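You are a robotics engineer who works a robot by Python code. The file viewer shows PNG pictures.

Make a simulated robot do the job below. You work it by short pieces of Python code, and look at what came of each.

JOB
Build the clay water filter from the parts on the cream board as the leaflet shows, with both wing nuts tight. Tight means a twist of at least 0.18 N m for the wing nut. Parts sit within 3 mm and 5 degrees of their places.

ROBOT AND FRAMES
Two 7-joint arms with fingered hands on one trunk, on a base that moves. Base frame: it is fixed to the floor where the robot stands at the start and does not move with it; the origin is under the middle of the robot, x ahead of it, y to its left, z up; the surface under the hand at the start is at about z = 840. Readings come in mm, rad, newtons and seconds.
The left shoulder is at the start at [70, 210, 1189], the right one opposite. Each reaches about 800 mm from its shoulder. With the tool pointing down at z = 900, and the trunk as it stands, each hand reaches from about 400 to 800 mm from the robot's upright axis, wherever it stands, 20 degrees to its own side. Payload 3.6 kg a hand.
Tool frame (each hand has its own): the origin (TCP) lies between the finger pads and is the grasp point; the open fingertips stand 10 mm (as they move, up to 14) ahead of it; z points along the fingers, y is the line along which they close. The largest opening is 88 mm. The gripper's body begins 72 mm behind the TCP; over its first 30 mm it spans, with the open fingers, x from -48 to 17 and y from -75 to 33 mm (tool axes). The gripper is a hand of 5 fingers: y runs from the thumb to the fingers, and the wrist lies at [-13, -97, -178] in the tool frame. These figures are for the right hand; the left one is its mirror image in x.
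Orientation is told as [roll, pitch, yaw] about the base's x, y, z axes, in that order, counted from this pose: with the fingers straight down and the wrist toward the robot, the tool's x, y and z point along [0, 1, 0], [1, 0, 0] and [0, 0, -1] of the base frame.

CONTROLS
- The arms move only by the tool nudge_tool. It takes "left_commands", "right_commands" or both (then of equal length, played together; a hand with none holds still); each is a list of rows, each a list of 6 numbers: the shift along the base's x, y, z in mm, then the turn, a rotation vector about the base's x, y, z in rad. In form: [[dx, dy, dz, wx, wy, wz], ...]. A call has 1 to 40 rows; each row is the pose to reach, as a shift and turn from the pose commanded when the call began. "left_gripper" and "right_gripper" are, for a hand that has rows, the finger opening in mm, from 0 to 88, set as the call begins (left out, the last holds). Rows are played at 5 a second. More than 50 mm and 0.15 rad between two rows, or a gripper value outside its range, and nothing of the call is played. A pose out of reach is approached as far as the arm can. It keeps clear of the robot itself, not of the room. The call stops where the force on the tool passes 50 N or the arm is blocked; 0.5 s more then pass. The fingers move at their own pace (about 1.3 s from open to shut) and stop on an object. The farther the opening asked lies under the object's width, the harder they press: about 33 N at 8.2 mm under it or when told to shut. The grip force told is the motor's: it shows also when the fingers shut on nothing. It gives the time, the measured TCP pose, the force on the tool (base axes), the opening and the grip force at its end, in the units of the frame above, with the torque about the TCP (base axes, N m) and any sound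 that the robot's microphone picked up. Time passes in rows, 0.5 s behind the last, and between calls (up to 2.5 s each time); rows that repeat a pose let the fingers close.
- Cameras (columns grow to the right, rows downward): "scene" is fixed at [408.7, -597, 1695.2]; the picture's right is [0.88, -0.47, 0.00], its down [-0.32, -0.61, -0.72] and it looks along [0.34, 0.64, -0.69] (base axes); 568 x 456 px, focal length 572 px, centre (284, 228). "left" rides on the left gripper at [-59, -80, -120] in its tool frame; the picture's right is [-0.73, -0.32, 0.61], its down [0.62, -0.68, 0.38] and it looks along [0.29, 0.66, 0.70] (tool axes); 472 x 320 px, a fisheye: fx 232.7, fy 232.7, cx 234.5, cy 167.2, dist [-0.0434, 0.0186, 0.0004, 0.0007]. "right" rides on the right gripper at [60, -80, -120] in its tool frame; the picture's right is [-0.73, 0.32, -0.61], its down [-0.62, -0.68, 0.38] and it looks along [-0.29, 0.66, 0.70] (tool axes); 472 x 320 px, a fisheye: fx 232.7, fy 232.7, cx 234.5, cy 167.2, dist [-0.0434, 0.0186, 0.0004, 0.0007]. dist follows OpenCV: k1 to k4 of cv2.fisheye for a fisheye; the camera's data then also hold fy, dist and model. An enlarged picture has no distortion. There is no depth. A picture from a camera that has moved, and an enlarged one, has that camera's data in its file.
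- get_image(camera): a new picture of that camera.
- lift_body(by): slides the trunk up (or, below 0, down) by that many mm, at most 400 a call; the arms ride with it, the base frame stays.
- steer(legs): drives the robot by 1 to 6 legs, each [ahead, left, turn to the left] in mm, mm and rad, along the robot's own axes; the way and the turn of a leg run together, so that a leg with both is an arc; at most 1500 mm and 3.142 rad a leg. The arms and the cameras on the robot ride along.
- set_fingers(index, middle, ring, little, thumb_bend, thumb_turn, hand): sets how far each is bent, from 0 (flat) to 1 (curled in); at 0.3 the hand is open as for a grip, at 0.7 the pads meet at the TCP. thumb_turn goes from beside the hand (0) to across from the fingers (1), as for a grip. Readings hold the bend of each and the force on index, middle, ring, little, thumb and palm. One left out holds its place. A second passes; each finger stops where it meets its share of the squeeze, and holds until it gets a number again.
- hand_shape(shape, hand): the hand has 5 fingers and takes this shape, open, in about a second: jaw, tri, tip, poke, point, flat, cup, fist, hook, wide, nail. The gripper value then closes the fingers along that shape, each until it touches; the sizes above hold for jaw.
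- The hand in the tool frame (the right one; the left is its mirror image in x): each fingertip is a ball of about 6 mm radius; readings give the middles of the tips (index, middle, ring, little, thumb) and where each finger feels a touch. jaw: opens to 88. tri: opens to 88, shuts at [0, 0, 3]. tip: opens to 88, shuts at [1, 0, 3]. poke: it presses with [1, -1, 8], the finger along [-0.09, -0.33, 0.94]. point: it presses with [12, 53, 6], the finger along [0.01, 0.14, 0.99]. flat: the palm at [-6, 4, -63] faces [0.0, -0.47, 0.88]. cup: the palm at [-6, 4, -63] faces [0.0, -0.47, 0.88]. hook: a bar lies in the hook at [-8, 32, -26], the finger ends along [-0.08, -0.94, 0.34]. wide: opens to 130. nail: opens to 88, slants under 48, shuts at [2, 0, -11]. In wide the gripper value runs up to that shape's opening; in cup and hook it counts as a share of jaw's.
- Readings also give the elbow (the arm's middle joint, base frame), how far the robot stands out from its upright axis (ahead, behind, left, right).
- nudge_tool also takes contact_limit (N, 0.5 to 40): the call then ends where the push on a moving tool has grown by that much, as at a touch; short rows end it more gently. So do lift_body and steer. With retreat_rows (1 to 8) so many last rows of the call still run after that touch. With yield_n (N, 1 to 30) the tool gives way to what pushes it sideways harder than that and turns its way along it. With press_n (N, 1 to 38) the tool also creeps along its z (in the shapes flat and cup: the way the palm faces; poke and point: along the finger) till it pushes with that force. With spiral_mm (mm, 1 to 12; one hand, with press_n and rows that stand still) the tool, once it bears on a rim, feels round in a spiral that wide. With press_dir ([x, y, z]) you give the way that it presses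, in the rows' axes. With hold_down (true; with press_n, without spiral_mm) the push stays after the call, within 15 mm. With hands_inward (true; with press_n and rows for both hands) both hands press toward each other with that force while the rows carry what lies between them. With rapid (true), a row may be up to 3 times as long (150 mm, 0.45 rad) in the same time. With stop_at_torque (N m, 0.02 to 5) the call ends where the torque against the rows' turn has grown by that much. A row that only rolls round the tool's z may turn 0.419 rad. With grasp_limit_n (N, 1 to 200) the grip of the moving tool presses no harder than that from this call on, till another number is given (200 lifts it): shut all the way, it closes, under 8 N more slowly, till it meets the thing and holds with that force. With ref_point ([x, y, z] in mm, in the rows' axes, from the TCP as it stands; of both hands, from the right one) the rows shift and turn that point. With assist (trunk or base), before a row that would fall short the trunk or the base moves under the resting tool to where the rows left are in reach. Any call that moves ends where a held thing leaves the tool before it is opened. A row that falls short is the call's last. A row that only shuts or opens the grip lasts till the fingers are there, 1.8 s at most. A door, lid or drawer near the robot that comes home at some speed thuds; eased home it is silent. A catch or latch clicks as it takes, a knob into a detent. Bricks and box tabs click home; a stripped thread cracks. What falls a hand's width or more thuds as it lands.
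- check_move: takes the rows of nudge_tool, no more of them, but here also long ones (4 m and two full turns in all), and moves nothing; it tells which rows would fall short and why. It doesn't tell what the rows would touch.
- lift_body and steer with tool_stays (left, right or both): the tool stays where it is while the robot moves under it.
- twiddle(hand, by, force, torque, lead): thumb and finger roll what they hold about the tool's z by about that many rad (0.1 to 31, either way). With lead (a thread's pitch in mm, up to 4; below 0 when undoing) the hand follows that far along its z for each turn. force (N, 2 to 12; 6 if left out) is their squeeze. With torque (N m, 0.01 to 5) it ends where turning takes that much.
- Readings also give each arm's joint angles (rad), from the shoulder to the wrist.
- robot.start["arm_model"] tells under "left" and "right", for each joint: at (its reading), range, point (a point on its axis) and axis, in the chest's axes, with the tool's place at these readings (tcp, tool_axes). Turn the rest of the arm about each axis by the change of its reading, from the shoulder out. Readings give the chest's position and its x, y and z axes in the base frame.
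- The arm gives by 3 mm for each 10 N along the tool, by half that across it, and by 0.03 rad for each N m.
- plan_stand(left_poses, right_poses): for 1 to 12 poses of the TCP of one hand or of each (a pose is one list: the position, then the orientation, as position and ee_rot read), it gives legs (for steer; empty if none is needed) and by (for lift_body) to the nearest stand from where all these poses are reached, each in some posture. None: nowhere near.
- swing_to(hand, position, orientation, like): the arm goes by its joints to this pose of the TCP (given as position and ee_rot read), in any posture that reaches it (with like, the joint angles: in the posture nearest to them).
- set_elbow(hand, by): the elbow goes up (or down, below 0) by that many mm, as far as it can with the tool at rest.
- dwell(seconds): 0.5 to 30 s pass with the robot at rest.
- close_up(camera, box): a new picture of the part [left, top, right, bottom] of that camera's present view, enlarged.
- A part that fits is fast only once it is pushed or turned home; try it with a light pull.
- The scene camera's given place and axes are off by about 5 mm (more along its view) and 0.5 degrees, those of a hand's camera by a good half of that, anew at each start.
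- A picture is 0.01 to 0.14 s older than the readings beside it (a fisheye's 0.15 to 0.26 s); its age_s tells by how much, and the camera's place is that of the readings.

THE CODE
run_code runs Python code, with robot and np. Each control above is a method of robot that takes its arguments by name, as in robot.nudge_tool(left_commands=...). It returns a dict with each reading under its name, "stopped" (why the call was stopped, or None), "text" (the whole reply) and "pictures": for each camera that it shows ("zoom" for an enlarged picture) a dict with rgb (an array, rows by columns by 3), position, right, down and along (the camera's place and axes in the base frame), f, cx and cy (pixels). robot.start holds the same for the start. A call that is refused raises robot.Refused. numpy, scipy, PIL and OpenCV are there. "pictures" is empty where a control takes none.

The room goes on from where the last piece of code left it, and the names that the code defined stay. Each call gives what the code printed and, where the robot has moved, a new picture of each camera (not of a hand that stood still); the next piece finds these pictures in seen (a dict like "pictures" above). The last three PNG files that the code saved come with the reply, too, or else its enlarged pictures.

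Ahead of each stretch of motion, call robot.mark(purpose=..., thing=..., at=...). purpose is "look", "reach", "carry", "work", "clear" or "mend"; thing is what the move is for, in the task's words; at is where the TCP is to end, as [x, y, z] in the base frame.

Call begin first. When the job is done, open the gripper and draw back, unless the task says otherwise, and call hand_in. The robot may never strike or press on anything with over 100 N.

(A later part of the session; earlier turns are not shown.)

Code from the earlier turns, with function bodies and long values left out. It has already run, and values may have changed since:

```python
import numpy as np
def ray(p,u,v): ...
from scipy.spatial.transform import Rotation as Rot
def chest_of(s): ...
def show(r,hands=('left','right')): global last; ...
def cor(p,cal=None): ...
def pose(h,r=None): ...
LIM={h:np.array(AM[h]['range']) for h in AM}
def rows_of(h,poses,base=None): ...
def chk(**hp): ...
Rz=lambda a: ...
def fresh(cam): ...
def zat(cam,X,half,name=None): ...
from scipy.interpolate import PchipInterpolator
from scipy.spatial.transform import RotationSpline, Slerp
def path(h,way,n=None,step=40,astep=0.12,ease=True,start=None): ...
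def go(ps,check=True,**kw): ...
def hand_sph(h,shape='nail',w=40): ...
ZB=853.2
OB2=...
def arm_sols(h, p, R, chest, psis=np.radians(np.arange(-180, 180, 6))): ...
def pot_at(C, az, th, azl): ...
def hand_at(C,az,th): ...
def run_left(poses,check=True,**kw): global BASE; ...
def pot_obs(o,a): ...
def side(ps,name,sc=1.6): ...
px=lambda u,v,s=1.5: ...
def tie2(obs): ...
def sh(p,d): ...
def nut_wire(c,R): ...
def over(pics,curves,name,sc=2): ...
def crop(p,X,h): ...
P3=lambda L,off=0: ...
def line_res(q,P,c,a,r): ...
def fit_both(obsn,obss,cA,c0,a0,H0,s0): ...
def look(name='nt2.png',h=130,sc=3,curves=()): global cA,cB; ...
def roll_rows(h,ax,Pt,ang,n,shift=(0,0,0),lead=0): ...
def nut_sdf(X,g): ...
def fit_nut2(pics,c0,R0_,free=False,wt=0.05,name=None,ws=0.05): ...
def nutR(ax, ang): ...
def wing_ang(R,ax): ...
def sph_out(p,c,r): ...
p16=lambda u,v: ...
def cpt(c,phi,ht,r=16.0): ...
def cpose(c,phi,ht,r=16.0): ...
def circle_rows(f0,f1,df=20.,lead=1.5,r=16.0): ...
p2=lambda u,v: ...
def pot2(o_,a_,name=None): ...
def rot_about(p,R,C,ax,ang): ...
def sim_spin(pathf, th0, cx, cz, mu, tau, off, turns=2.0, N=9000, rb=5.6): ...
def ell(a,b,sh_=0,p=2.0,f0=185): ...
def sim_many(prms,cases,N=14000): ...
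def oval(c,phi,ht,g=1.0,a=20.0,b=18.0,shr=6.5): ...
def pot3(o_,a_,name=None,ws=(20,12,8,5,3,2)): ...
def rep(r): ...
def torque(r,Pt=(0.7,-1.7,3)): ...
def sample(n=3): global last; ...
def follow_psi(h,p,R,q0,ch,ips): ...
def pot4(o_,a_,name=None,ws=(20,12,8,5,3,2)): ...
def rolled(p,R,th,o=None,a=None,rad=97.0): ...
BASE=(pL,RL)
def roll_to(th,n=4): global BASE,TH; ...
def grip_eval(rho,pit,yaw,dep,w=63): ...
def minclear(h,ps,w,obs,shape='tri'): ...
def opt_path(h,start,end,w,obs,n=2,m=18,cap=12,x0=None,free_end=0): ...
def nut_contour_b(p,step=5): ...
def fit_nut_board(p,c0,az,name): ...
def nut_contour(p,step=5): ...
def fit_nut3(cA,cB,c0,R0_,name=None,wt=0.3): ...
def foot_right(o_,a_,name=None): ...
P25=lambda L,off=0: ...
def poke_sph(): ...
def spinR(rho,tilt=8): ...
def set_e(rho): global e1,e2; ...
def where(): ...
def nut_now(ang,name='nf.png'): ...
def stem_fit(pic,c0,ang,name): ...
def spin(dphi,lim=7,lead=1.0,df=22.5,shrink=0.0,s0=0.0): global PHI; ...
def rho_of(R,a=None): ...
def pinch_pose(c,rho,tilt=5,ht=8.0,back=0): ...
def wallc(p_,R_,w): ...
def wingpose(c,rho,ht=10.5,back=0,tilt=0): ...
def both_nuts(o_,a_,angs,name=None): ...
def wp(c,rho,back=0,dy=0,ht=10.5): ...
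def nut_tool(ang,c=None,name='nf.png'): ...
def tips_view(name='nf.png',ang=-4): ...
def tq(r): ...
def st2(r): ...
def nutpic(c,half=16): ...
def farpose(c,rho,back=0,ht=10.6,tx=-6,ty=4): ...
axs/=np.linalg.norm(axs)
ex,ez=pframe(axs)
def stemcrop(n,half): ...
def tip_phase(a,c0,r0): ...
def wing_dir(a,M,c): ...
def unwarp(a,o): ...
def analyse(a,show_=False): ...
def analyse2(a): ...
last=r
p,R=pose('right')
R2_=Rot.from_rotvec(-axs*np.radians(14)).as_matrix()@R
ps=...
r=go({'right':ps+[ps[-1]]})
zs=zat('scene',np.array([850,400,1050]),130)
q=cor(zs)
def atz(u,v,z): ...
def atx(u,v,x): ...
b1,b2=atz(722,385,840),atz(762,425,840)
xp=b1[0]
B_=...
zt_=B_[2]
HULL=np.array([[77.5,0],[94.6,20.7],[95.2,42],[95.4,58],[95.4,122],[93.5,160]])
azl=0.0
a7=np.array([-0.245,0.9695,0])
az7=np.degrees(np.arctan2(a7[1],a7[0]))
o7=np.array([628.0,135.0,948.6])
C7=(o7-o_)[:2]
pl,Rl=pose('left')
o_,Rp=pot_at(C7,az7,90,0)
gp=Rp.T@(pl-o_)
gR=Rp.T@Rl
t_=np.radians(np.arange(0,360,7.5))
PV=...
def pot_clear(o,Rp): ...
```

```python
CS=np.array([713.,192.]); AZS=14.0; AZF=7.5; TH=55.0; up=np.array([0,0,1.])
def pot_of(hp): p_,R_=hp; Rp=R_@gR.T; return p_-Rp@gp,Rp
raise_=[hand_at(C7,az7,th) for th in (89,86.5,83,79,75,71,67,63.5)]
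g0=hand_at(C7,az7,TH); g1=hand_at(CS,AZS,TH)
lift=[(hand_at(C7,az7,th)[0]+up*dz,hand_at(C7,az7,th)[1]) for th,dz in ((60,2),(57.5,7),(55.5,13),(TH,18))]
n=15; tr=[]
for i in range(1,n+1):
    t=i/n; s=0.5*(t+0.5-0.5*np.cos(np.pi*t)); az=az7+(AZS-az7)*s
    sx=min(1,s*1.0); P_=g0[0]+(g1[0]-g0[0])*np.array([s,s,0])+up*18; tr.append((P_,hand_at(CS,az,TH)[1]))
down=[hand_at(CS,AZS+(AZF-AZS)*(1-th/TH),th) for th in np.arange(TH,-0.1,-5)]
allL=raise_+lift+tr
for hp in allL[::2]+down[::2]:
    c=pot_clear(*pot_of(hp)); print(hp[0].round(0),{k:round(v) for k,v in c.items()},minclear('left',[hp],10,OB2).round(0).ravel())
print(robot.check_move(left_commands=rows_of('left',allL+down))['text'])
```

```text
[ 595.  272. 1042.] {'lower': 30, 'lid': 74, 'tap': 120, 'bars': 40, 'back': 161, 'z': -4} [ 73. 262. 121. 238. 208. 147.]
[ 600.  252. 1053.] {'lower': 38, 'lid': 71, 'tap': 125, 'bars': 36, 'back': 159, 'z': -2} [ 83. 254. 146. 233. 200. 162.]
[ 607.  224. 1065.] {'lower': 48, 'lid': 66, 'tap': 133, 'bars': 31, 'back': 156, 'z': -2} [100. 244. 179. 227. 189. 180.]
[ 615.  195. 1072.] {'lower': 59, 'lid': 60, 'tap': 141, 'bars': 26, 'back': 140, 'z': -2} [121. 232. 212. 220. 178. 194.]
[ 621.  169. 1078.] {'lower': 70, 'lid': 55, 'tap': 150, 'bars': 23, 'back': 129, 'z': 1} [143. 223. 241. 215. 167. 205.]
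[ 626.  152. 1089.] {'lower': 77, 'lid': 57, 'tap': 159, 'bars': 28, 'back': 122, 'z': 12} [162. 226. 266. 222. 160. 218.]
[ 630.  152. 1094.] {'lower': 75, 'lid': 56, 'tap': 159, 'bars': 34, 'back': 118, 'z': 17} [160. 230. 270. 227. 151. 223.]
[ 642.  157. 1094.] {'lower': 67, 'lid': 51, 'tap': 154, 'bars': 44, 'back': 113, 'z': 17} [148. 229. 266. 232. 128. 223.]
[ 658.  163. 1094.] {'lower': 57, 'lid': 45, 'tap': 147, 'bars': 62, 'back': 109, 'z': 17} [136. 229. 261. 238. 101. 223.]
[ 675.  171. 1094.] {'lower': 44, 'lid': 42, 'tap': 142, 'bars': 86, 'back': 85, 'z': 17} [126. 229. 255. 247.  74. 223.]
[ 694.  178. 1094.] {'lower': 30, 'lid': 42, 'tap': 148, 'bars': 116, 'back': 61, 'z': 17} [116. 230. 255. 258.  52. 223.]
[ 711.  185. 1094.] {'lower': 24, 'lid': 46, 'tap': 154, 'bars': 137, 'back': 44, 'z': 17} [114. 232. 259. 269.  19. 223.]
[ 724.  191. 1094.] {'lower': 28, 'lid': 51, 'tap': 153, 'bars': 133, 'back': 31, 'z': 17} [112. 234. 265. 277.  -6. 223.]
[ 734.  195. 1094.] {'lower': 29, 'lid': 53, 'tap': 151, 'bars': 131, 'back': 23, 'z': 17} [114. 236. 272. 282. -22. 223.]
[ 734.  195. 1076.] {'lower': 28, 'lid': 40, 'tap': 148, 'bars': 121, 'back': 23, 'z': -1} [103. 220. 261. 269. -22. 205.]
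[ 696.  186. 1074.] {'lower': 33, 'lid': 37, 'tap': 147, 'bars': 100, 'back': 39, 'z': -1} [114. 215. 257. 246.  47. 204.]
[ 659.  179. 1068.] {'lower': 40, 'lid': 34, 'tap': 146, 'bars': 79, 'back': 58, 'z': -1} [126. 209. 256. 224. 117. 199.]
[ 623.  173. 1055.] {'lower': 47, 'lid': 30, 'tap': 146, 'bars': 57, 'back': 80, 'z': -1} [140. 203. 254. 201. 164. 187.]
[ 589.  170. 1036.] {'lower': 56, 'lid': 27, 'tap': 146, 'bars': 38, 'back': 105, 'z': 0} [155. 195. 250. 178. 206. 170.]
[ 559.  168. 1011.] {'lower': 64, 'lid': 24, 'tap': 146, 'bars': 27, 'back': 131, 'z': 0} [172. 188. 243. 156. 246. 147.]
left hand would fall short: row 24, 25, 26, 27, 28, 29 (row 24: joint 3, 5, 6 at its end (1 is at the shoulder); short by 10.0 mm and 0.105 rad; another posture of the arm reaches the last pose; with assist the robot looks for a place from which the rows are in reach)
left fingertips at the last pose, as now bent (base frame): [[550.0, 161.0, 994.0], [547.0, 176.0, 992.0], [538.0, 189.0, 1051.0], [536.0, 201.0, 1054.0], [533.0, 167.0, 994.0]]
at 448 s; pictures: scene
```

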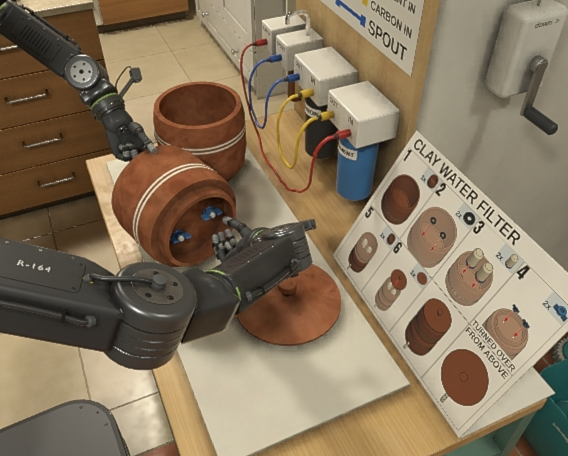

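```python
ch=chest_of(last); psis=np.radians(np.arange(-180,180,5))
def marg(h,hp,ch,neg=True):
    s=[t for t in arm_sols(h,hp[0],hp[1],ch,psis) if (t[1][5]<0 and t[1][1]<1.9 and (h=='right' or (t[1][2]<0 and t[1][4]>0)))]
    return max([t[2] for t in s]+[-1])
for Cs in ((713,190),(700,185)):
    print(Cs)
    for th in (55,50,45,40,30,20,10,0):
        print(th,[(az,round(marg('left',hand_at(Cs,az,th),ch),2),round(min(v for k,v in pot_clear(*pot_at(Cs,az,th,0)).items() if k!='z'))) for az in (70,60,50,40,30,20,7.5)])
```

```text
(713, 190)
55 [(70, np.float64(0.3), -1), (60, np.float64(0.2), -3), (50, np.float64(0.1), -1), (40, -1, 3), (30, -1, 12), (20, -1, 22), (7.5, -1, 23)]
50 [(70, np.float64(0.31), 6), (60, np.float64(0.26), 6), (50, np.float64(0.2), 7), (40, np.float64(0.13), 10), (30, np.float64(0.04), 17), (20, -1, 28), (7.5, -1, 31)]
45 [(70, np.float64(0.3), 15), (60, np.float64(0.29), 14), (50, np.float64(0.24), 15), (40, np.float64(0.23), 18), (30, np.float64(0.18), 23), (20, np.float64(0.15), 32), (7.5, np.float64(0.09), 34)]
40 [(70, np.float64(0.31), 24), (60, np.float64(0.3), 24), (50, np.float64(0.28), 25), (40, np.float64(0.27), 26), (30, np.float64(0.25), 30), (20, np.float64(0.24), 34), (7.5, np.float64(0.24), 34)]
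30 [(70, np.float64(0.25), 36), (60, np.float64(0.29), 30), (50, np.float64(0.29), 26), (40, np.float64(0.32), 23), (30, np.float64(0.34), 25), (20, np.float64(0.33), 29), (7.5, np.float64(0.36), 32)]
20 [(70, np.float64(0.16), 18), (60, np.float64(0.22), 16), (50, np.float64(0.27), 13), (40, np.float64(0.31), 13), (30, np.float64(0.34), 16), (20, np.float64(0.34), 23), (7.5, np.float64(0.38), 28)]
10 [(70, -1, -3), (60, np.float64(0.07), 1), (50, np.float64(0.16), 1), (40, np.float64(0.24), 1), (30, np.float64(0.31), 8), (20, np.float64(0.31), 18), (7.5, np.float64(0.35), 25)]
0 [(70, -1, -8), (60, -1, -8), (50, np.float64(0.01), -2), (40, np.float64(0.1), 2), (30, np.float64(0.16), 7), (20, np.float64(0.23), 8), (7.5, np.float64(0.22), 15)]
(700, 185)
55 [(70, np.float64(0.34), 6), (60, np.float64(0.25), 4), (50, np.float64(0.15), 5), (40, np.float64(0.03), 8), (30, -1, 15), (20, -1, 27), (7.5, -1, 33)]
50 [(70, np.float64(0.34), 12), (60, np.float64(0.28), 12), (50, np.float64(0.22), 13), (40, np.float64(0.16), 16), (30, np.float64(0.09), 21), (20, np.float64(0.02), 31), (7.5, -1, 31)]
45 [(70, np.float64(0.32), 21), (60, np.float64(0.3), 21), (50, np.float64(0.28), 22), (40, np.float64(0.23), 24), (30, np.float64(0.22), 28), (20, np.float64(0.17), 33), (7.5, np.float64(0.14), 31)]
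40 [(70, np.float64(0.32), 31), (60, np.float64(0.32), 31), (50, np.float64(0.31), 31), (40, np.float64(0.29), 29), (30, np.float64(0.28), 30), (20, np.float64(0.26), 32), (7.5, np.float64(0.24), 31)]
30 [(70, np.float64(0.27), 32), (60, np.float64(0.29), 26), (50, np.float64(0.3), 22), (40, np.float64(0.33), 21), (30, np.float64(0.35), 22), (20, np.float64(0.34), 27), (7.5, np.float64(0.37), 29)]
20 [(70, np.float64(0.16), 15), (60, np.float64(0.22), 13), (50, np.float64(0.27), 11), (40, np.float64(0.32), 11), (30, np.float64(0.34), 15), (20, np.float64(0.35), 23), (7.5, np.float64(0.39), 28)]
10 [(70, -1, -4), (60, np.float64(0.07), 0), (50, np.float64(0.15), 0), (40, np.float64(0.23), 0), (30, np.float64(0.3), 9), (20, np.float64(0.3), 17), (7.5, np.float64(0.33), 21)]
0 [(70, -1, -8), (60, -1, -8), (50, -1, -2), (40, np.float64(0.08), -3), (30, np.float64(0.14), 0), (20, np.float64(0.22), 3), (7.5, np.float64(0.22), 13)]
at 448 s; pictures: none, as the robot has not moved
```

```python
print(ch)
for dx,dy,dz in ((0,0,60),(0,0,110),(0,60,110),(0,100,110),(0,-60,110)):
    c2=(ch[0]+[dx,dy,dz],ch[1]); print((dx,dy,dz),'start',round(marg('left',hand_at(C7,az7,90),c2),2),round(marg('left',hand_at(C7,az7,55),c2),2))
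    for th in (55,50,40,20,0):
        print('  ',th,[(az,float(round(marg('left',(hand_at((710,190),az,th)[0]+up*(15 if th==55 else 0),hand_at((710,190),az,th)[1]),c2),2))) for az in (60,50,40,30,20,7.5)])
```

```text
(array([ 131.5,  160.4, 1291.8]), array([[ 1.,  0.,  0.],
       [-0.,  1.,  0.],
       [-0., -0.,  1.]]))
(0, 0, 60) start 0.65 0.02
   55 [(60, 0.27), (50, 0.15), (40, -1.0), (30, -1.0), (20, -1.0), (7.5, -1.0)]
   50 [(60, 0.32), (50, 0.26), (40, 0.19), (30, 0.1), (20, -1.0), (7.5, -1.0)]
   40 [(60, 0.35), (50, 0.34), (40, 0.32), (30, 0.31), (20, 0.29), (7.5, 0.29)]
   20 [(60, 0.23), (50, 0.29), (40, 0.31), (30, 0.35), (20, 0.35), (7.5, 0.4)]
   0 [(60, -1.0), (50, -1.0), (40, 0.08), (30, 0.14), (20, 0.17), (7.5, 0.17)]
(0, 0, 110) start 0.79 0.04
   55 [(60, 0.29), (50, 0.17), (40, -1.0), (30, -1.0), (20, -1.0), (7.5, -1.0)]
   50 [(60, 0.34), (50, 0.28), (40, 0.2), (30, 0.08), (20, -1.0), (7.5, -1.0)]
   40 [(60, 0.37), (50, 0.36), (40, 0.34), (30, 0.34), (20, 0.34), (7.5, 0.33)]
   20 [(60, 0.23), (50, 0.3), (40, 0.32), (30, 0.35), (20, 0.37), (7.5, 0.41)]
   0 [(60, -1.0), (50, 0.0), (40, 0.08), (30, 0.13), (20, 0.15), (7.5, 0.16)]
(0, 60, 110) start 0.76 -1
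   55 [(60, 0.27), (50, -1.0), (40, -1.0), (30, -1.0), (20, -1.0), (7.5, -1.0)]
   50 [(60, 0.34), (50, 0.24), (40, -1.0), (30, -1.0), (20, -1.0), (7.5, -1.0)]
   40 [(60, 0.33), (50, 0.33), (40, 0.33), (30, 0.32), (20, 0.3), (7.5, 0.27)]
   20 [(60, 0.08), (50, 0.16), (40, 0.22), (30, 0.29), (20, 0.37), (7.5, 0.39)]
   0 [(60, -1.0), (50, -1.0), (40, -1.0), (30, 0.04), (20, 0.11), (7.5, 0.19)]
(0, 100, 110) start 0.64 0.01
   55 [(60, 0.23), (50, -1.0), (40, -1.0), (30, -1.0), (20, -1.0), (7.5, -1.0)]
   50 [(60, 0.27), (50, -1.0), (40, -1.0), (30, -1.0), (20, -1.0), (7.5, -1.0)]
   40 [(60, 0.22), (50, 0.22), (40, 0.22), (30, 0.21), (20, 0.19), (7.5, 0.16)]
   20 [(60, -1.0), (50, 0.04), (40, 0.12), (30, 0.2), (20, 0.27), (7.5, 0.37)]
   0 [(60, -1.0), (50, -1.0), (40, -1.0), (30, -1.0), (20, 0.08), (7.5, 0.18)]
(0, -60, 110) start 0.76 0.11
   55 [(60, 0.28), (50, 0.18), (40, -1.0), (30, -1.0), (20, -1.0), (7.5, -1.0)]
   50 [(60, 0.34), (50, 0.29), (40, 0.23), (30, 0.15), (20, 0.04), (7.5, -1.0)]
   40 [(60, 0.39), (50, 0.38), (40, 0.36), (30, 0.35), (20, 0.33), (7.5, 0.33)]
   20 [(60, 0.29), (50, 0.31), (40, 0.32), (30, 0.36), (20, 0.36), (7.5, 0.4)]
   0 [(60, 0.03), (50, 0.12), (40, 0.15), (30, 0.14), (20, 0.14), (7.5, 0.17)]
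at 448 s; pictures: none, as the robot has not moved
```

```python
import time
from PIL import Image
ims=[fresh(c)['rgb'] for c in ('scene','left','right')]
Image.fromarray(ims[0]).resize((1136,912),Image.LANCZOS).save('s.png')
Image.fromarray(np.hstack(ims[1:])).resize((1416,480),Image.LANCZOS).save('h.png')
print(last['text'])
print(gp,gR,azl,HULL)
print(BASE if 'BASE' in globals() else None)
print(OB2.keys())
```

```text
time: 447.8
left_position: [594.6, 274.8, 1040.0]
left_ee_rot: [-2.542, 1.565, -0.693]
left_contact_force: [-0.3, -0.2, 2.2]
left_moment: [0.06, -0.06, -0.02]
left_gripper_width: 0.7
left_grasp_force: 24.2
left_shape: tri
left_bend: [0.71, 0.71, 1.0, 1.0, 0.64, 1.0]
left_finger forces: [5.7, 16.0, 0.1, 0.0, 23.3, 0.0]
left_fingertips: [[-7.0, 3.5, 3.0], [7.9, 2.8, 4.4], [21.0, -3.5, -55.5], [32.6, -4.9, -59.0], [1.4, -11.8, 1.7]]
left_touch: [[-6.7, 0.5, 3.2], [8.0, -0.4, 3.9], -, -, [1.5, -9.3, 2.2]]
left_joint angles: [1.487, 1.133, -2.0, 2.005, 2.192, -0.36, 2.07]
left_elbow: [354.4, 638.6, 1265.7]
right_position: [666.2, 113.4, 958.9]
right_ee_rot: [-1.623, 1.327, -3.091]
right_contact_force: [-0.1, -0.6, 0.3]
right_moment: [0.03, 0.05, -0.04]
right_gripper_width: 17.3
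right_grasp_force: 0.2
right_shape: fingers
right_bend: [0.63, 0.6, 0.6, 1.0, 0.6, 1.0]
right_finger forces: [0.0, 0.1, 0.0, 0.1, 0.1, 0.0]
right_fingertips: [[5.8, 14.5, 2.4], [-8.6, 16.9, 2.7], [-22.9, 16.9, 0.3], [-30.0, -7.1, -57.3], [-4.4, -17.0, 1.9]]
right_joint angles: [1.126, 0.529, -1.578, 1.04, 2.4, -1.131, 1.682]
right_elbow: [450.4, -180.7, 1168.4]
right joints allow a turn about the tool's z of: [0.349, -2.443]
trunk travel left (down, up): [-827.0, 113.0]
robot x, y, heading: [129.4, 158.6, -0.004]
stands out: [651.0, 267.0, 550.0, 403.0]
chest position: [131.5, 160.4, 1291.8]
chest axes: [[1.0, -0.0029, -0.0024], [0.0029, 1.0, -0.0005], [0.0024, 0.0004, 1.0]]
[-91.4   -1.87 143.72] [[ 0.    1.   -0.  ]
 [ 1.   -0.   -0.03]
 [-0.03 -0.   -1.  ]] 0.0 [[ 77.5   0. ]
 [ 94.6  20.7]
 [ 95.2  42. ]
 [ 95.4  58. ]
 [ 95.4 122. ]
 [ 93.5 160. ]]
(array([646.21, 253.66, 959.5 ]), array([[-0.94,  0.35,  0.  ],
       [ 0.08,  0.21, -0.97],
       [-0.35, -0.91, -0.23]]))
dict_keys(['lower', 'lid', 'tap', 'bars', 'back', 'board'])
at 448 s; pictures: s.png, h.png
```

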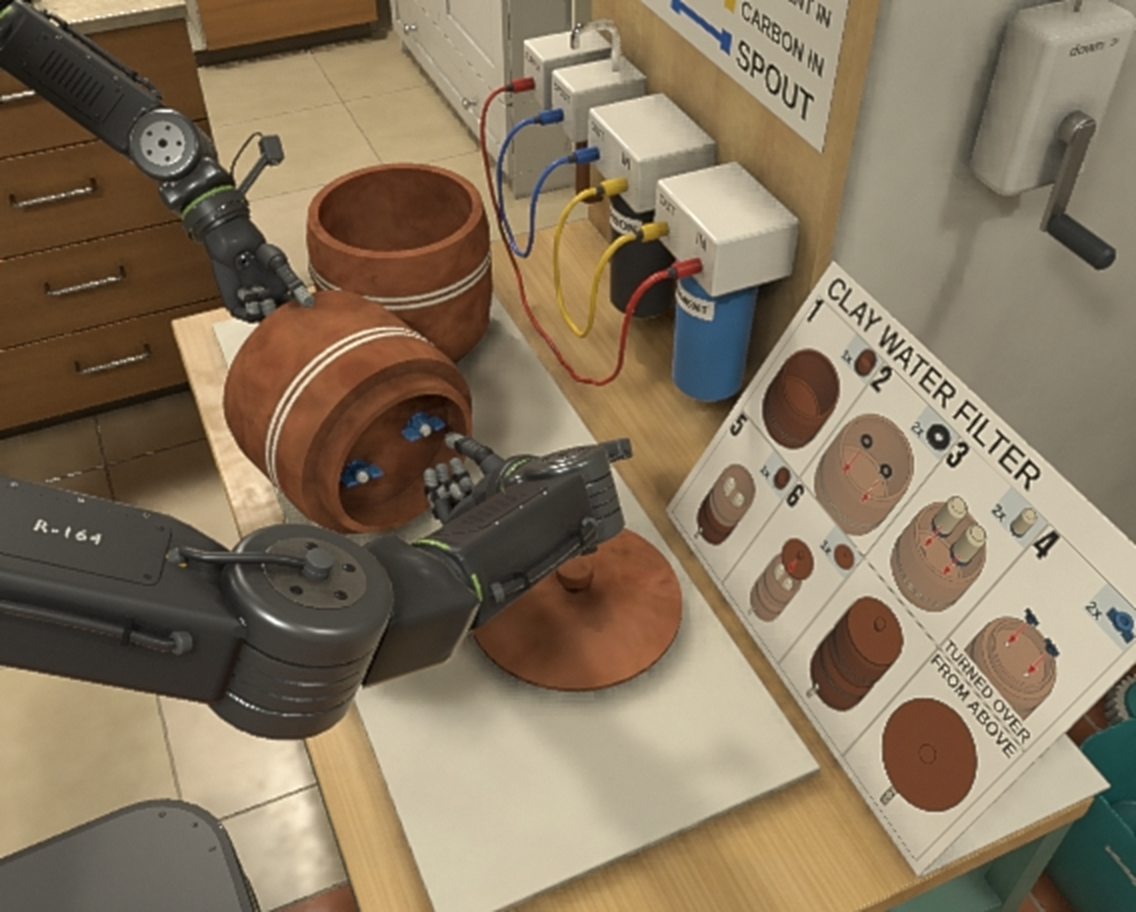

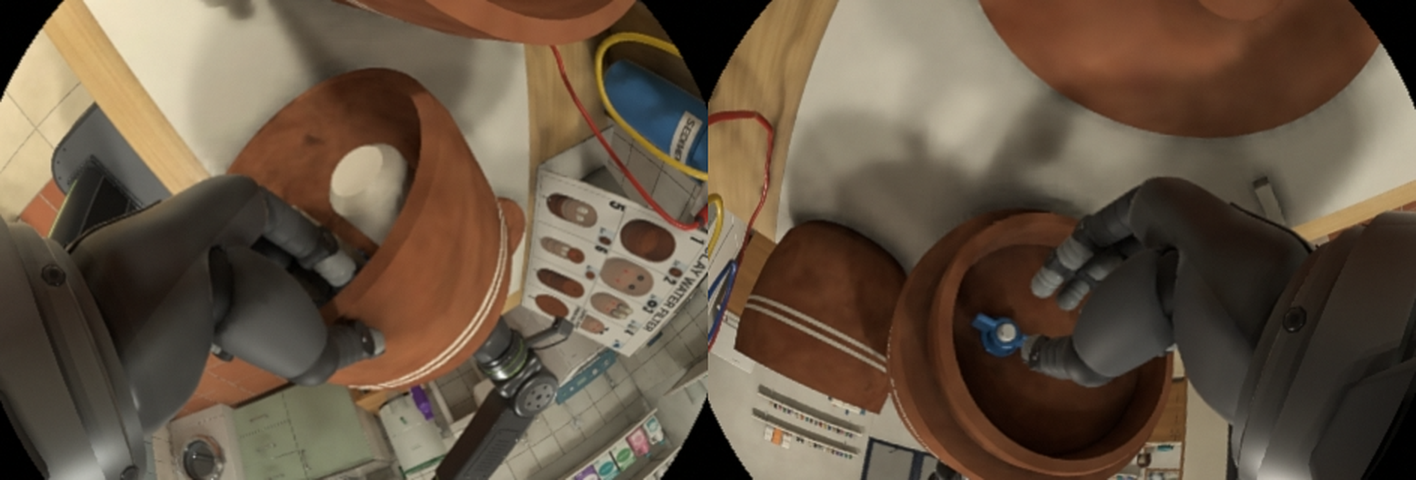

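```python
ch=chest_of(last)
print(LIM['left'].round(2).tolist())
print('psis',len(psis))
for C in [C7,(665,150),(695,175)]:
    print('C',C)
    for th in (90,80,70,62,55,50,45,40,30,20,10,0):
        print(th,' '.join('%3d:%5.2f/%4d'%(az,marg('left',hand_at(C,az,th),ch),min(v for k,v in pot_clear(*pot_at(C,az,th,0)).items() if k in('lower','lid','tap','bars','back'))) for az in (104,90,75,60,45,30,15,7.5)))
```

```text
[[-1.15, 2.97], [-0.4, 2.57], [-2.57, 2.57], [0.03, 2.51], [-2.86, 2.86], [-1.41, 1.41], [-3.0, 3.0]]
psis 72
C [629.51 129.03]
90 104: 0.53/  28  90: 0.54/  34  75: 0.24/  51  60:-1.00/  41  45:-1.00/  25  30:-1.00/  15  15:-1.00/   8   7:-1.00/   2
80 104: 0.38/  34  90: 0.65/  43  75: 0.39/  44  60: 0.09/  34  45:-1.00/  23  30:-1.00/  14  15:-1.00/  10   7:-1.00/   8
70 104: 0.16/  28  90: 0.61/  38  75: 0.47/  36  60: 0.28/  28  45:-1.00/  20  30:-1.00/  13  15:-1.00/  11   7:-1.00/  12
62 104: 0.11/  23  90: 0.45/  33  75: 0.48/  30  60: 0.35/  22  45: 0.19/  18  30:-1.00/  11  15:-1.00/  10   7:-1.00/  11
55 104: 0.12/  18  90: 0.35/  28  75: 0.45/  24  60: 0.38/  17  45: 0.30/  15  30: 0.18/  10  15: 0.06/   9   7:-1.00/  11
50 104: 0.11/  14  90: 0.31/  24  75: 0.44/  19  60: 0.39/  14  45: 0.32/  12  30: 0.25/   9  15: 0.19/   9   7: 0.16/  11
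45 104: 0.12/  13  90: 0.28/  22  75: 0.42/  16  60: 0.39/  12  45: 0.34/  11  30: 0.32/   9  15: 0.28/  10   7: 0.27/  13
40 104: 0.13/  11  90: 0.27/  19  75: 0.38/  13  60: 0.37/  10  45: 0.37/   9  30: 0.37/  10  15: 0.35/  11   7: 0.33/  14
30 104: 0.13/   6  90: 0.22/  12  75: 0.26/   7  60: 0.30/   5  45: 0.34/   5  30: 0.38/  10  15: 0.40/  13   7: 0.39/  16
20 104:-1.00/   2  90:-1.00/   1  75: 0.05/   0  60: 0.13/   0  45: 0.22/   1  30: 0.30/  11  15: 0.38/  14   7: 0.41/  12
10 104:-1.00/  -8  90:-1.00/ -11  75:-1.00/ -11  60:-1.00/  -5  45: 0.06/  -3  30: 0.16/  10  15: 0.26/   4   7: 0.32/   2
0 104:-1.00/ -10  90:-1.00/  -7  75:-1.00/  -7  60:-1.00/  -7  45:-1.00/   1  30:-1.00/   2  15: 0.08/  -3   7: 0.15/  -3
C (665, 150)
90 104: 0.69/  -3  90: 0.47/  14  75: 0.12/  39  60:-1.00/  13  45:-1.00/  -3  30:-1.00/  14  15:-1.00/   0   7:-1.00/   7
80 104: 0.58/  10  90: 0.56/  26  75: 0.29/  36  60:-1.00/  25  45:-1.00/  10  30:-1.00/  22  15:-1.00/  13   7:-1.00/  14
70 104: 0.33/  24  90: 0.56/  32  75: 0.41/  37  60: 0.14/  31  45:-1.00/  23  30:-1.00/  22  15:-1.00/  15   7:-1.00/  13
62 104: 0.24/  35  90: 0.53/  38  75: 0.42/  41  60: 0.27/  32  45: 0.05/  25  30:-1.00/  20  15:-1.00/  14   7:-1.00/  13
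55 104: 0.19/  39  90: 0.48/  46  75: 0.43/  36  60: 0.33/  25  45: 0.22/  20  30: 0.07/  17  15:-1.00/  12   7:-1.00/  12
50 104: 0.19/  36  90: 0.43/  42  75: 0.39/  31  60: 0.35/  21  45: 0.28/  16  30: 0.19/  15  15: 0.10/  12   7: 0.06/  11
45 104: 0.19/  33  90: 0.39/  38  75: 0.39/  27  60: 0.34/  18  45: 0.32/  14  30: 0.26/  14  15: 0.23/  12   7: 0.20/  12
40 104: 0.20/  30  90: 0.36/  33  75: 0.35/  23  60: 0.35/  15  45: 0.34/  11  30: 0.32/  12  15: 0.30/  13   7: 0.29/  13
30 104: 0.18/  26  90: 0.22/  23  75: 0.26/  14  60: 0.32/   9  45: 0.33/   5  30: 0.37/   8  15: 0.37/  13   7: 0.37/  14
20 104:-1.00/  13  90:-1.00/   9  75: 0.08/   3  60: 0.17/   1  45: 0.26/   1  30: 0.34/   3  15: 0.39/  12   7: 0.38/  14
10 104:-1.00/  -6  90:-1.00/  -8  75:-1.00/ -10  60:-1.00/  -5  45: 0.10/  -5  30: 0.21/   0  15: 0.34/  10   7: 0.34/   9
0 104:-1.00/ -12  90:-1.00/  -7  75:-1.00/  -7  60:-1.00/  -7  45:-1.00/  -3  30: 0.05/  -3  15: 0.17/  -3   7: 0.22/  -3
C (695, 175)
90 104: 0.67/  -2  90: 0.36/  -1  75:-1.00/   7  60:-1.00/  -2  45:-1.00/  -5  30:-1.00/  -8  15:-1.00/  -2   7:-1.00/ -22
80 104: 0.73/  -3  90: 0.46/   2  75: 0.16/   5  60:-1.00/  -4  45:-1.00/  -4  30:-1.00/   4  15:-1.00/  10   7:-1.00/  -9
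70 104: 0.49/  -4  90: 0.54/   5  75: 0.29/   6  60:-1.00/  -1  45:-1.00/  -5  30:-1.00/   9  15:-1.00/  21   7:-1.00/   6
62 104: 0.34/   4  90: 0.47/  10  75: 0.37/  11  60: 0.17/   6  45:-1.00/   5  30:-1.00/  17  15:-1.00/  28   7:-1.00/  17
55 104: 0.31/  14  90: 0.44/  16  75: 0.37/  17  60: 0.27/  14  45: 0.12/  16  30:-1.00/  24  15:-1.00/  27   7:-1.00/  25
50 104: 0.27/  23  90: 0.42/  22  75: 0.36/  22  60: 0.29/  22  45: 0.22/  24  30: 0.11/  28  15:-1.00/  26   7:-1.00/  24
45 104: 0.26/  31  90: 0.39/  31  75: 0.34/  31  60: 0.31/  31  45: 0.26/  27  30: 0.23/  25  15: 0.16/  25   7: 0.15/  24
40 104: 0.26/  41  90: 0.34/  41  75: 0.33/  41  60: 0.32/  30  45: 0.30/  24  30: 0.28/  22  15: 0.26/  24   7: 0.25/  24
30 104: 0.15/  41  90: 0.22/  41  75: 0.24/  29  60: 0.30/  20  45: 0.31/  16  30: 0.35/  16  15: 0.35/  22   7: 0.37/  23
20 104:-1.00/  19  90:-1.00/  19  75: 0.11/  12  60: 0.20/   9  45: 0.30/   6  30: 0.33/   9  15: 0.36/  19   7: 0.40/  21
10 104:-1.00/  -4  90:-1.00/  -4  75:-1.00/  -6  60: 0.05/  -1  45: 0.17/  -2  30: 0.29/   2  15: 0.33/  15   7: 0.32/  14
0 104:-1.00/  -7  90:-1.00/  -7  75:-1.00/  -7  60:-1.00/  -7  45: 0.01/  -3  30: 0.14/  -3  15: 0.24/  -2   7: 0.24/   5
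at 448 s; pictures: none, as the robot has not moved
```

```python
CF=np.array([706.,184.]); AZF=7.5
def lerp_keys(keys,n):
    K=np.array(keys,float); d=np.abs(np.diff(K,axis=0))/np.array([12,12,4,3,8.]); s=np.r_[0,np.cumsum(np.linalg.norm(d,axis=1))]
    return PchipInterpolator(s,K)(np.linspace(0,s[-1],n+1)[1:])
def hp_of(k):
    p,R=hand_at(k[:2],k[2],k[3]); return p+[0,0,k[4]],R
def audit(K,hang=False):
    for k in K:
        hp=hp_of(k); o,Rp=pot_at(k[:2],k[2],k[3],0); o=o+[0,0,k[4]]
        c=pot_clear(o,Rp)
        print(k.round(1),hp[0].round(0),'mg %.2f'%marg('left',hp,ch),{a:round(b) for a,b in c.items()})
print(pose('left'),hand_at(C7,az7,90))
KA=lerp_keys([[*C7,az7,90,0],[*C7,101,78,0],[*C7,95,65,0],[*C7,90,56,0]],12); audit(KA)
KB=lerp_keys([[*C7,90,56,0],[*C7,89,55,14],[660,148,75,54,20],[698,178,54,53,19],[*CF,50,52,12],[*CF,50,52,0]],14); audit(KB)
KC=lerp_keys([[*CF,50,52,0],[*CF,38,45,0],[*CF,20,34,0],[*CF,10,20,0],[*CF,AZF,8,0],[*CF,AZF,0,0]],22); audit(KC)
```

```text
(array([ 594.6,  274.8, 1040. ]), array([[-0.96,  0.  ,  0.27],
       [-0.27, -0.  , -0.96],
       [-0.  , -1.  ,  0.  ]])) (array([ 594.6,  274.8, 1040. ]), array([[-0.96,  0.  ,  0.27],
       [-0.27, -0.  , -0.96],
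       [-0.  , -1.  ,  0.  ]]))
[629.5 129.  103.6  87.    0. ] [ 598.  266. 1045.] mg 0.52 {'lower': 32, 'lid': 72, 'tap': 122, 'bars': 39, 'back': 160, 'z': -3}
[629.5 129.  102.9  84.1   0. ] [ 602.  256. 1051.] mg 0.52 {'lower': 36, 'lid': 70, 'tap': 126, 'bars': 38, 'back': 158, 'z': -2}
[629.5 129.  102.   81.2   0. ] [ 606.  247. 1056.] mg 0.52 {'lower': 39, 'lid': 68, 'tap': 129, 'bars': 37, 'back': 157, 'z': -2}
[629.5 129.  101.1  78.3   0. ] [ 610.  237. 1060.] mg 0.44 {'lower': 44, 'lid': 66, 'tap': 131, 'bars': 36, 'back': 155, 'z': -2}
[629.5 129.  100.1  75.5   0. ] [ 614.  227. 1064.] mg 0.42 {'lower': 47, 'lid': 63, 'tap': 134, 'bars': 34, 'back': 154, 'z': -2}
[629.5 129.   98.8  72.6   0. ] [ 618.  217. 1067.] mg 0.38 {'lower': 51, 'lid': 59, 'tap': 137, 'bars': 34, 'back': 148, 'z': -2}
[629.5 129.   97.5  69.8   0. ] [ 621.  207. 1070.] mg 0.37 {'lower': 55, 'lid': 56, 'tap': 140, 'bars': 33, 'back': 141, 'z': -2}
[629.5 129.   96.   67.    0. ] [ 624.  196. 1072.] mg 0.37 {'lower': 59, 'lid': 52, 'tap': 143, 'bars': 32, 'back': 134, 'z': -2}
[629.5 129.   94.6  64.2   0. ] [ 627.  186. 1074.] mg 0.36 {'lower': 63, 'lid': 48, 'tap': 146, 'bars': 32, 'back': 129, 'z': -2}
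[629.5 129.   93.1  61.5   0. ] [ 629.  175. 1075.] mg 0.36 {'lower': 67, 'lid': 44, 'tap': 149, 'bars': 31, 'back': 126, 'z': -2}
[629.5 129.   91.6  58.7   0. ] [ 630.  165. 1076.] mg 0.37 {'lower': 71, 'lid': 40, 'tap': 152, 'bars': 30, 'back': 123, 'z': -1}
[629.5 129.   90.   56.    0. ] [ 631.  154. 1076.] mg 0.37 {'lower': 75, 'lid': 36, 'tap': 156, 'bars': 30, 'back': 124, 'z': -1}
[629.5 129.   89.5  55.3  10.7] [ 632.  151. 1087.] mg 0.37 {'lower': 76, 'lid': 42, 'tap': 158, 'bars': 36, 'back': 124, 'z': 9}
[630.2 129.5  88.3  54.8  15.2] [ 633.  150. 1091.] mg 0.40 {'lower': 77, 'lid': 43, 'tap': 159, 'bars': 39, 'back': 124, 'z': 14}
[636.1 132.9  85.5  54.5  17.5] [ 639.  152. 1094.] mg 0.47 {'lower': 72, 'lid': 44, 'tap': 157, 'bars': 45, 'back': 120, 'z': 16}
[645.4 138.6  81.5  54.3  19. ] [ 650.  156. 1095.] mg 0.44 {'lower': 64, 'lid': 45, 'tap': 152, 'bars': 54, 'back': 113, 'z': 18}
[655.2 144.8  77.3  54.1  19.9] [ 661.  161. 1096.] mg 0.43 {'lower': 56, 'lid': 47, 'tap': 148, 'bars': 64, 'back': 106, 'z': 18}
[662.9 150.   73.5  53.9  20. ] [ 669.  166. 1096.] mg 0.39 {'lower': 49, 'lid': 48, 'tap': 144, 'bars': 73, 'back': 98, 'z': 19}
[669.8 155.3  69.8  53.8  20. ] [ 677.  170. 1096.] mg 0.36 {'lower': 42, 'lid': 49, 'tap': 141, 'bars': 82, 'back': 87, 'z': 19}
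[676.7 160.7  66.   53.6  19.9] [ 685.  174. 1096.] mg 0.33 {'lower': 36, 'lid': 50, 'tap': 139, 'bars': 92, 'back': 77, 'z': 19}
[683.3 166.2  62.1  53.5  19.7] [ 692.  179. 1096.] mg 0.28 {'lower': 29, 'lid': 52, 'tap': 138, 'bars': 102, 'back': 67, 'z': 18}
[689.8 171.5  58.5  53.3  19.5] [ 699.  183. 1095.] mg 0.26 {'lower': 23, 'lid': 53, 'tap': 138, 'bars': 112, 'back': 58, 'z': 18}
[696.  176.5  55.   53.1  19.1] [ 705.  187. 1095.] mg 0.21 {'lower': 17, 'lid': 54, 'tap': 139, 'bars': 121, 'back': 50, 'z': 18}
[703.  181.7  51.5  52.5  16.6] [ 711.  189. 1092.] mg 0.18 {'lower': 12, 'lid': 55, 'tap': 142, 'bars': 129, 'back': 42, 'z': 15}
[706.  184.   50.   52.    9.8] [ 713.  190. 1085.] mg 0.17 {'lower': 11, 'lid': 50, 'tap': 140, 'bars': 128, 'back': 39, 'z': 9}
[706. 184.  50.  52.  -0.] [ 713.  190. 1076.] mg 0.19 {'lower': 10, 'lid': 44, 'tap': 136, 'bars': 121, 'back': 39, 'z': -1}
[706.  184.   46.9  50.2   0. ] [ 709.  184. 1075.] mg 0.19 {'lower': 14, 'lid': 40, 'tap': 141, 'bars': 120, 'back': 40, 'z': -1}
[706.  184.   43.8  48.4   0. ] [ 704.  179. 1075.] mg 0.20 {'lower': 17, 'lid': 37, 'tap': 144, 'bars': 118, 'back': 42, 'z': -1}
[706.  184.   40.7  46.6   0. ] [ 698.  175. 1075.] mg 0.22 {'lower': 21, 'lid': 35, 'tap': 148, 'bars': 115, 'back': 44, 'z': -1}
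[706.  184.   37.6  44.8   0. ] [ 692.  171. 1074.] mg 0.23 {'lower': 26, 'lid': 32, 'tap': 151, 'bars': 111, 'back': 47, 'z': -1}
[706.  184.   34.4  43.    0. ] [ 686.  168. 1073.] mg 0.24 {'lower': 30, 'lid': 30, 'tap': 153, 'bars': 106, 'back': 49, 'z': -1}
[706.  184.   31.1  41.2   0. ] [ 679.  166. 1073.] mg 0.25 {'lower': 34, 'lid': 29, 'tap': 156, 'bars': 101, 'back': 52, 'z': -1}
[706.  184.   27.9  39.4   0. ] [ 672.  164. 1071.] mg 0.27 {'lower': 38, 'lid': 28, 'tap': 157, 'bars': 95, 'back': 56, 'z': -1}
[706.  184.   24.8  37.6   0. ] [ 665.  163. 1070.] mg 0.30 {'lower': 42, 'lid': 28, 'tap': 157, 'bars': 89, 'back': 59, 'z': -1}
[706.  184.   21.9  35.6   0. ] [ 657.  162. 1068.] mg 0.33 {'lower': 46, 'lid': 27, 'tap': 158, 'bars': 82, 'back': 63, 'z': -1}
[706.  184.   19.5  33.5   0. ] [ 649.  162. 1066.] mg 0.33 {'lower': 49, 'lid': 27, 'tap': 157, 'bars': 76, 'back': 68, 'z': -1}
[706.  184.   17.2  31.2   0. ] [ 640.  161. 1064.] mg 0.33 {'lower': 53, 'lid': 28, 'tap': 157, 'bars': 69, 'back': 73, 'z': -1}
[706.  184.   15.   28.6   0. ] [ 630.  162. 1060.] mg 0.36 {'lower': 55, 'lid': 27, 'tap': 156, 'bars': 62, 'back': 79, 'z': -1}
[706. 184.  13.  26.   0.] [ 620.  162. 1056.] mg 0.38 {'lower': 57, 'lid': 26, 'tap': 155, 'bars': 55, 'back': 85, 'z': -1}
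[706.  184.   11.4  23.2   0. ] [ 610.  163. 1052.] mg 0.40 {'lower': 59, 'lid': 25, 'tap': 154, 'bars': 48, 'back': 92, 'z': -1}
[706.  184.   10.2  20.5   0. ] [ 600.  163. 1047.] mg 0.40 {'lower': 61, 'lid': 25, 'tap': 154, 'bars': 42, 'back': 98, 'z': -1}
[706.  184.    9.3  17.7   0. ] [ 590.  163. 1041.] mg 0.39 {'lower': 63, 'lid': 24, 'tap': 153, 'bars': 36, 'back': 105, 'z': 0}
[706.  184.    8.4  14.8   0. ] [ 581.  164. 1035.] mg 0.38 {'lower': 65, 'lid': 23, 'tap': 153, 'bars': 31, 'back': 113, 'z': 0}
[706.  184.    7.8  11.8   0. ] [ 572.  164. 1028.] mg 0.35 {'lower': 68, 'lid': 23, 'tap': 153, 'bars': 25, 'back': 121, 'z': 0}
[706.  184.    7.5   8.8   0. ] [ 563.  163. 1021.] mg 0.32 {'lower': 70, 'lid': 22, 'tap': 153, 'bars': 21, 'back': 128, 'z': 0}
[706.  184.    7.5   5.9   0. ] [ 554.  162. 1014.] mg 0.30 {'lower': 73, 'lid': 21, 'tap': 153, 'bars': 18, 'back': 137, 'z': 0}
[706.  184.    7.5   3.    0. ] [ 546.  161. 1005.] mg 0.27 {'lower': 75, 'lid': 20, 'tap': 154, 'bars': 17, 'back': 143, 'z': 0}
[706.  184.    7.5  -0.    0. ] [539. 160. 997.] mg 0.22 {'lower': 77, 'lid': 19, 'tap': 154, 'bars': 13, 'back': 149, 'z': 0}
at 448 s; pictures: none, as the robot has not moved
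```

```python
Rdn=np.array([[0,1,0],[1,0,0],[0,0,-1.]])
RR=Rz(AZF)@Rdn
p0,R0_=pose('right'); print(R0_, np.degrees(Rot.from_matrix(RR@R0_.T).as_rotvec()))
obs=dict(OB2); obs['pot']=pot_obs(o7,a7)
sl=Slerp([0,1],Rot.from_matrix([R0_,RR]))
endp=np.array([715,-30,1075.])
way=[(p0+[8,-40,18],sl(0.12).as_matrix()),(p0+[28,-95,70],sl(0.55).as_matrix()),(endp,RR)]
ps=path('right',way,step=35,astep=0.13)
D=minclear('right',ps,36,obs); print(list(obs)); print(D.round().astype(int))
print([round(marg('right',hp,ch),2) for hp in ps])
chk(right=ps)
```

```text
[[ 0.97 -0.24 -0.1 ]
 [ 0.1  -0.01  0.99]
 [-0.24 -0.97  0.01]] [-53.09 -87.06  80.23]
['lower', 'lid', 'tap', 'bars', 'back', 'board', 'pot']
[[224 242 253 262 270 277 283 289 296 302 309 315 320 326 332 337 343 348 351 353]
 [ 42  34  37  41  45  52  61  72  78  83  89  96 103 111 119 126 134 141 147 149]
 [317 338 353 364 373 380 387 394 401 408 416 423 431 439 448 455 461 467 471 473]
 [ 91 104 115 126 136 144 153 161 170 179 188 197 207 211 215 220 225 230 234 236]
 [101 100 101 105 111 118 127 137 136 134 134 133 133 132 133 134 135 137 138 138]
 [ 62  73  83  94 104 114 122 129 136 144 151 159 166 174 181 189 197 204 209 212]
 [ 38  53  63  70  77  83  89  94 100 107 114 122 129 137 145 153 162 170 176 178]]
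[np.float64(0.29), np.float64(0.27), np.float64(0.28), np.float64(0.29), np.float64(0.3), np.float64(0.34), np.float64(0.37), np.float64(0.39), np.float64(0.38), np.float64(0.4), np.float64(0.43), np.float64(0.45), np.float64(0.45), np.float64(0.45), np.float64(0.47), np.float64(0.5), np.float64(0.51), np.float64(0.5), np.float64(0.51), np.float64(0.52)]
every row is in reach
right fingertips at the last pose, as now bent (base frame): [[727.0, -24.0, 1071.0], [731.0, -37.0, 1071.0], [733.0, -51.0, 1074.0], [710.0, -61.0, 1131.0], [697.0, -37.0, 1072.0]]
at 448 s; pictures: scene
```

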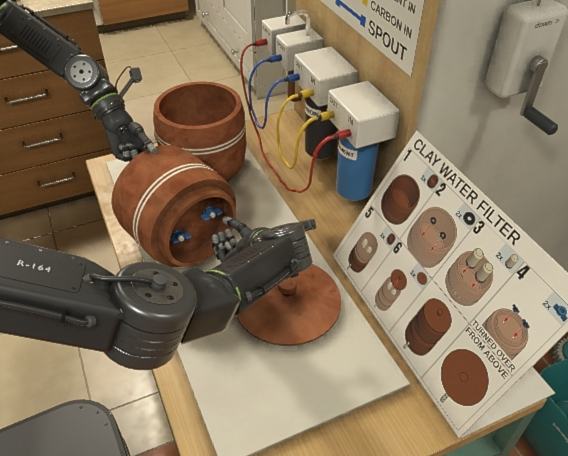

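```python
endp=np.array([700,-55,1000.])
way=[(p0+[8,-40,14],R0_),(endp,sl(0.08).as_matrix())]
ps=path('right',way,step=40,astep=0.13)
D=minclear('right',ps,36,obs); print(D.min(1).round(),len(ps))
print([round(float(marg('right',hp,ch)),2) for hp in ps])
# clearance of the waiting hand from the moving pot
s=hand_sph('right','tri',36); X=s[:,:3]@ps[-1][1].T+ps[-1][0]
mn=1e9
for k in np.vstack([KA,KB,KC]):
    o,Rp=pot_at(k[:2],k[2],k[3],0); o=o+[0,0,k[4]]
    mn=min(mn,(pot_obs(o,Rp[:,2])(X)-s[:,3]).min())
print('pot sweep',mn)
if D.min()>20 and mn>35:
    robot.mark(purpose='clear',thing='wing nut',at=endp.tolist())
    r=go({'right':ps},right_gripper=36)
    print(r['right_shape'],r['right_bend'],r['right_fingertips'])
```

```text
[228.  27. 321.  90.  78.  63.  43.] 7
[0.28, 0.21, 0.15, 0.09, 0.01, -1.0, -1.0]
pot sweep 98.07394223739342
NOT MOVED: right hand would fall short: row 6, 7 (row 6: joint 5, 6 at its end (1 is at the shoulder); short by 12.0 mm and 0.017 rad; no clear posture reaches the last pose from here; it does with the base 100.0 mm ahead and 0.0 to the left; it does with the tool turned by [-0.035, -0.035, -0.262] rad about the base axes; with assist the robot looks for a place from which the rows are in reach)
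right fingertips at the last pose, as now bent (base frame): [[701.0, -53.0, 984.0], [687.0, -56.0, 983.0], [674.0, -62.0, 985.0], [682.0, -116.0, 1015.0], [696.0, -53.0, 1016.0]]
Traceback (most recent call last):
  File "code334", line 17, in <module>
    print(r['right_shape'],r['right_bend'],r['right_fingertips'])
          ~^^^^^^^^^^^^^^^
TypeError: 'NoneType' object is not subscriptable
at 448 s; pictures: scene
```

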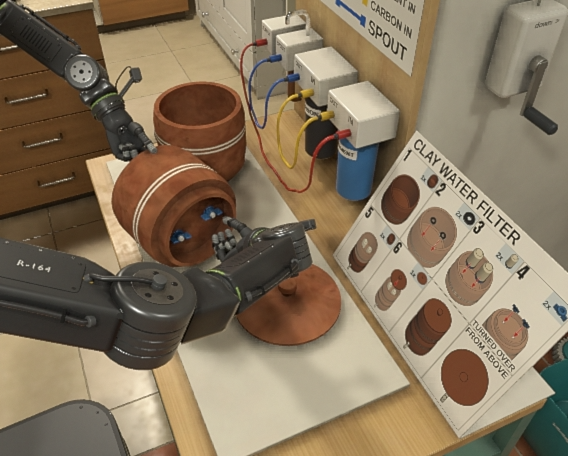

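```python
def sweep_clear(hp):
    X=s[:,:3]@hp[1].T+hp[0]; mn=1e9
    for k in np.vstack([KA,KB,KC])[::2]:
        o,Rp=pot_at(k[:2],k[2],k[3],0); o=o+[0,0,k[4]]
        mn=min(mn,(pot_obs(o,Rp[:,2])(X)-s[:,3]).min())
    return mn
for endp in ([690,-35,995],[700,-35,1000],[700,-20,1005]):
  for f_,yw in ((0.1,-15),(0.2,-10),(0.2,0),(0.3,0),(0.15,-15)):
    Re=Rz(yw)@sl(f_).as_matrix(); hp=(np.array(endp,float),Re)
    print(endp,f_,yw,'mg %.2f'%marg('right',hp,ch),'sweep %.0f'%sweep_clear(hp),'min',minclear('right',[hp],36,obs).min().round(),'cam along',(Re@np.array([-0.29,0.66,0.70])).round(2))
```

```text
[690, -35, 995] 0.1 -15 mg 0.30 sweep 76 min 49.0 cam along [-0.34  0.64 -0.69]
[690, -35, 995] 0.2 -10 mg 0.28 sweep 73 min 49.0 cam along [-0.37  0.47 -0.81]
[690, -35, 995] 0.2 0 mg 0.12 sweep 73 min 49.0 cam along [-0.45  0.39 -0.81]
[690, -35, 995] 0.3 0 mg 0.23 sweep 70 min 50.0 cam along [-0.36  0.26 -0.9 ]
[690, -35, 995] 0.15 -15 mg 0.32 sweep 75 min 49.0 cam along [-0.34  0.57 -0.75]
[700, -35, 1000] 0.1 -15 mg 0.27 sweep 78 min 52.0 cam along [-0.34  0.64 -0.69]
[700, -35, 1000] 0.2 -10 mg 0.24 sweep 78 min 53.0 cam along [-0.37  0.47 -0.81]
[700, -35, 1000] 0.2 0 mg 0.07 sweep 78 min 53.0 cam along [-0.45  0.39 -0.81]
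[700, -35, 1000] 0.3 0 mg 0.19 sweep 75 min 55.0 cam along [-0.36  0.26 -0.9 ]
[700, -35, 1000] 0.15 -15 mg 0.30 sweep 80 min 53.0 cam along [-0.34  0.57 -0.75]
[700, -20, 1005] 0.1 -15 mg 0.30 sweep 63 min 51.0 cam along [-0.34  0.64 -0.69]
[700, -20, 1005] 0.2 -10 mg 0.27 sweep 66 min 56.0 cam along [-0.37  0.47 -0.81]
[700, -20, 1005] 0.2 0 mg 0.10 sweep 66 min 55.0 cam along [-0.45  0.39 -0.81]
[700, -20, 1005] 0.3 0 mg 0.21 sweep 63 min 58.0 cam along [-0.36  0.26 -0.9 ]
[700, -20, 1005] 0.15 -15 mg 0.31 sweep 65 min 54.0 cam along [-0.34  0.57 -0.75]
at 448 s; pictures: none, as the robot has not moved
```

```python
endp=np.array([698,-25,1002.]); Re=Rz(-15)@sl(0.1).as_matrix()
s2=Slerp([0,1],Rot.from_matrix([R0_,Re]))
way=[(p0+[8,-38,15],s2(0.2).as_matrix()),(endp,Re)]
ps=path('right',way,step=35,astep=0.11)
D=minclear('right',ps,36,obs); print(D.min(1).round(),len(ps),[round(float(marg('right',hp,ch)),2) for hp in ps])
if D.min()>20:
    robot.mark(purpose='clear',thing='wing nut',at=endp.tolist())
    r=go({'right':ps},right_gripper=36)
    if r: print(r['right_shape'],r['right_bend'],r['right_fingertips'])
```

```text
[225.  30. 319.  90. 103.  62.  40.] 7 [0.3, 0.29, 0.29, 0.29, 0.31, 0.3, 0.3]
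t 449.6 stopped: None
right pos [695.8, -25.3, 999.8] rot [-0.847, 1.423, -2.449] F [-0.8, 0.3, -0.9] M [0.04, -0.02, 0.02] w 34.7 gf 0.0
   q [1.21, 0.806, -1.548, 1.108, 2.34, -1.171, 1.634] ff [0.1, 0.0, 0.0, 0.1, 0.0, 0.1]
TEXT: right joints allow a turn about the tool's z of: [0.349, -2.443]
tri [0.53, 0.54, 0.94, 0.96, 0.55, 1.0] [[7.8, 24.4, 3.4], [-6.9, 25.0, 2.9], [-20.8, -6.1, -45.3], [-31.1, -7.1, -52.7], [-0.1, -24.9, 2.7]]
at 450 s; pictures: scene, right, left
```

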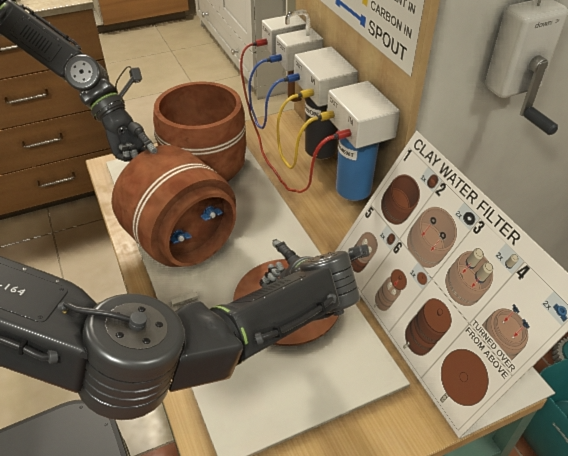

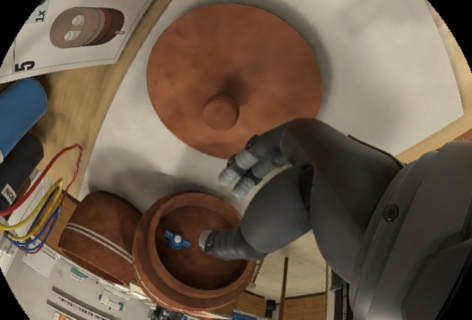

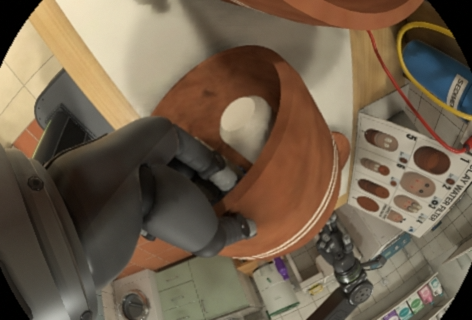

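```python
def ease_t(n):
    w=np.ones(n); w[0]=0.4; w[1]=0.75; w[-1]=0.4; w[-2]=0.75; return np.cumsum(w)/w.sum()
def keys_path(keys,n):
    K=np.array(keys,float); d=np.abs(np.diff(K,axis=0))/np.array([12,12,4,3,8.]); s_=np.r_[0,np.cumsum(np.linalg.norm(d,axis=1))]
    return PchipInterpolator(s_,K)(ease_t(n)*s_[-1])
KA=keys_path([[*C7,az7,90,0],[*C7,101,78,0],[*C7,95,65,0],[*C7,90,56,0]],13)
BASE=pose('left'); print(BASE[0])
ps=[BASE]+[hp_of(k) for k in KA]; ps=ps+[ps[-1]]
robot.mark(purpose='work',thing='upper pot',at=ps[-1][0].round().tolist())
r=run_left(ps,grasp_limit_n=36)
```

```text
[ 594.5  274.7 1040. ]
t 453.0 stopped: None
left pos [631.3, 149.7, 1074.0] rot [-0.032, 0.975, 1.562] F [-1.1, -0.5, -12.6] M [0.15, -0.02, -0.03] w 0.2 gf 33.2
   q [1.937, 0.424, -2.166, 1.749, 2.0, -0.791, 2.66] ff [13.9, 22.6, 0.1, 0.1, 25.8, 0.0]
TEXT: left joints allow a turn about the tool's z of: [2.094, -1.222]
want [ 631.38  153.86 1076.19] [-0.036, 0.982, 1.565] elbow [477.6, 474.8, 1380.4] [[-7.8, 6.5, 4.0], [7.8, 4.1, 4.5], [21.0, -3.5, -55.5], [32.6, -4.9, -59.0], [-0.9, -9.4, 0.9]] None
at 453 s; pictures: scene, left
```

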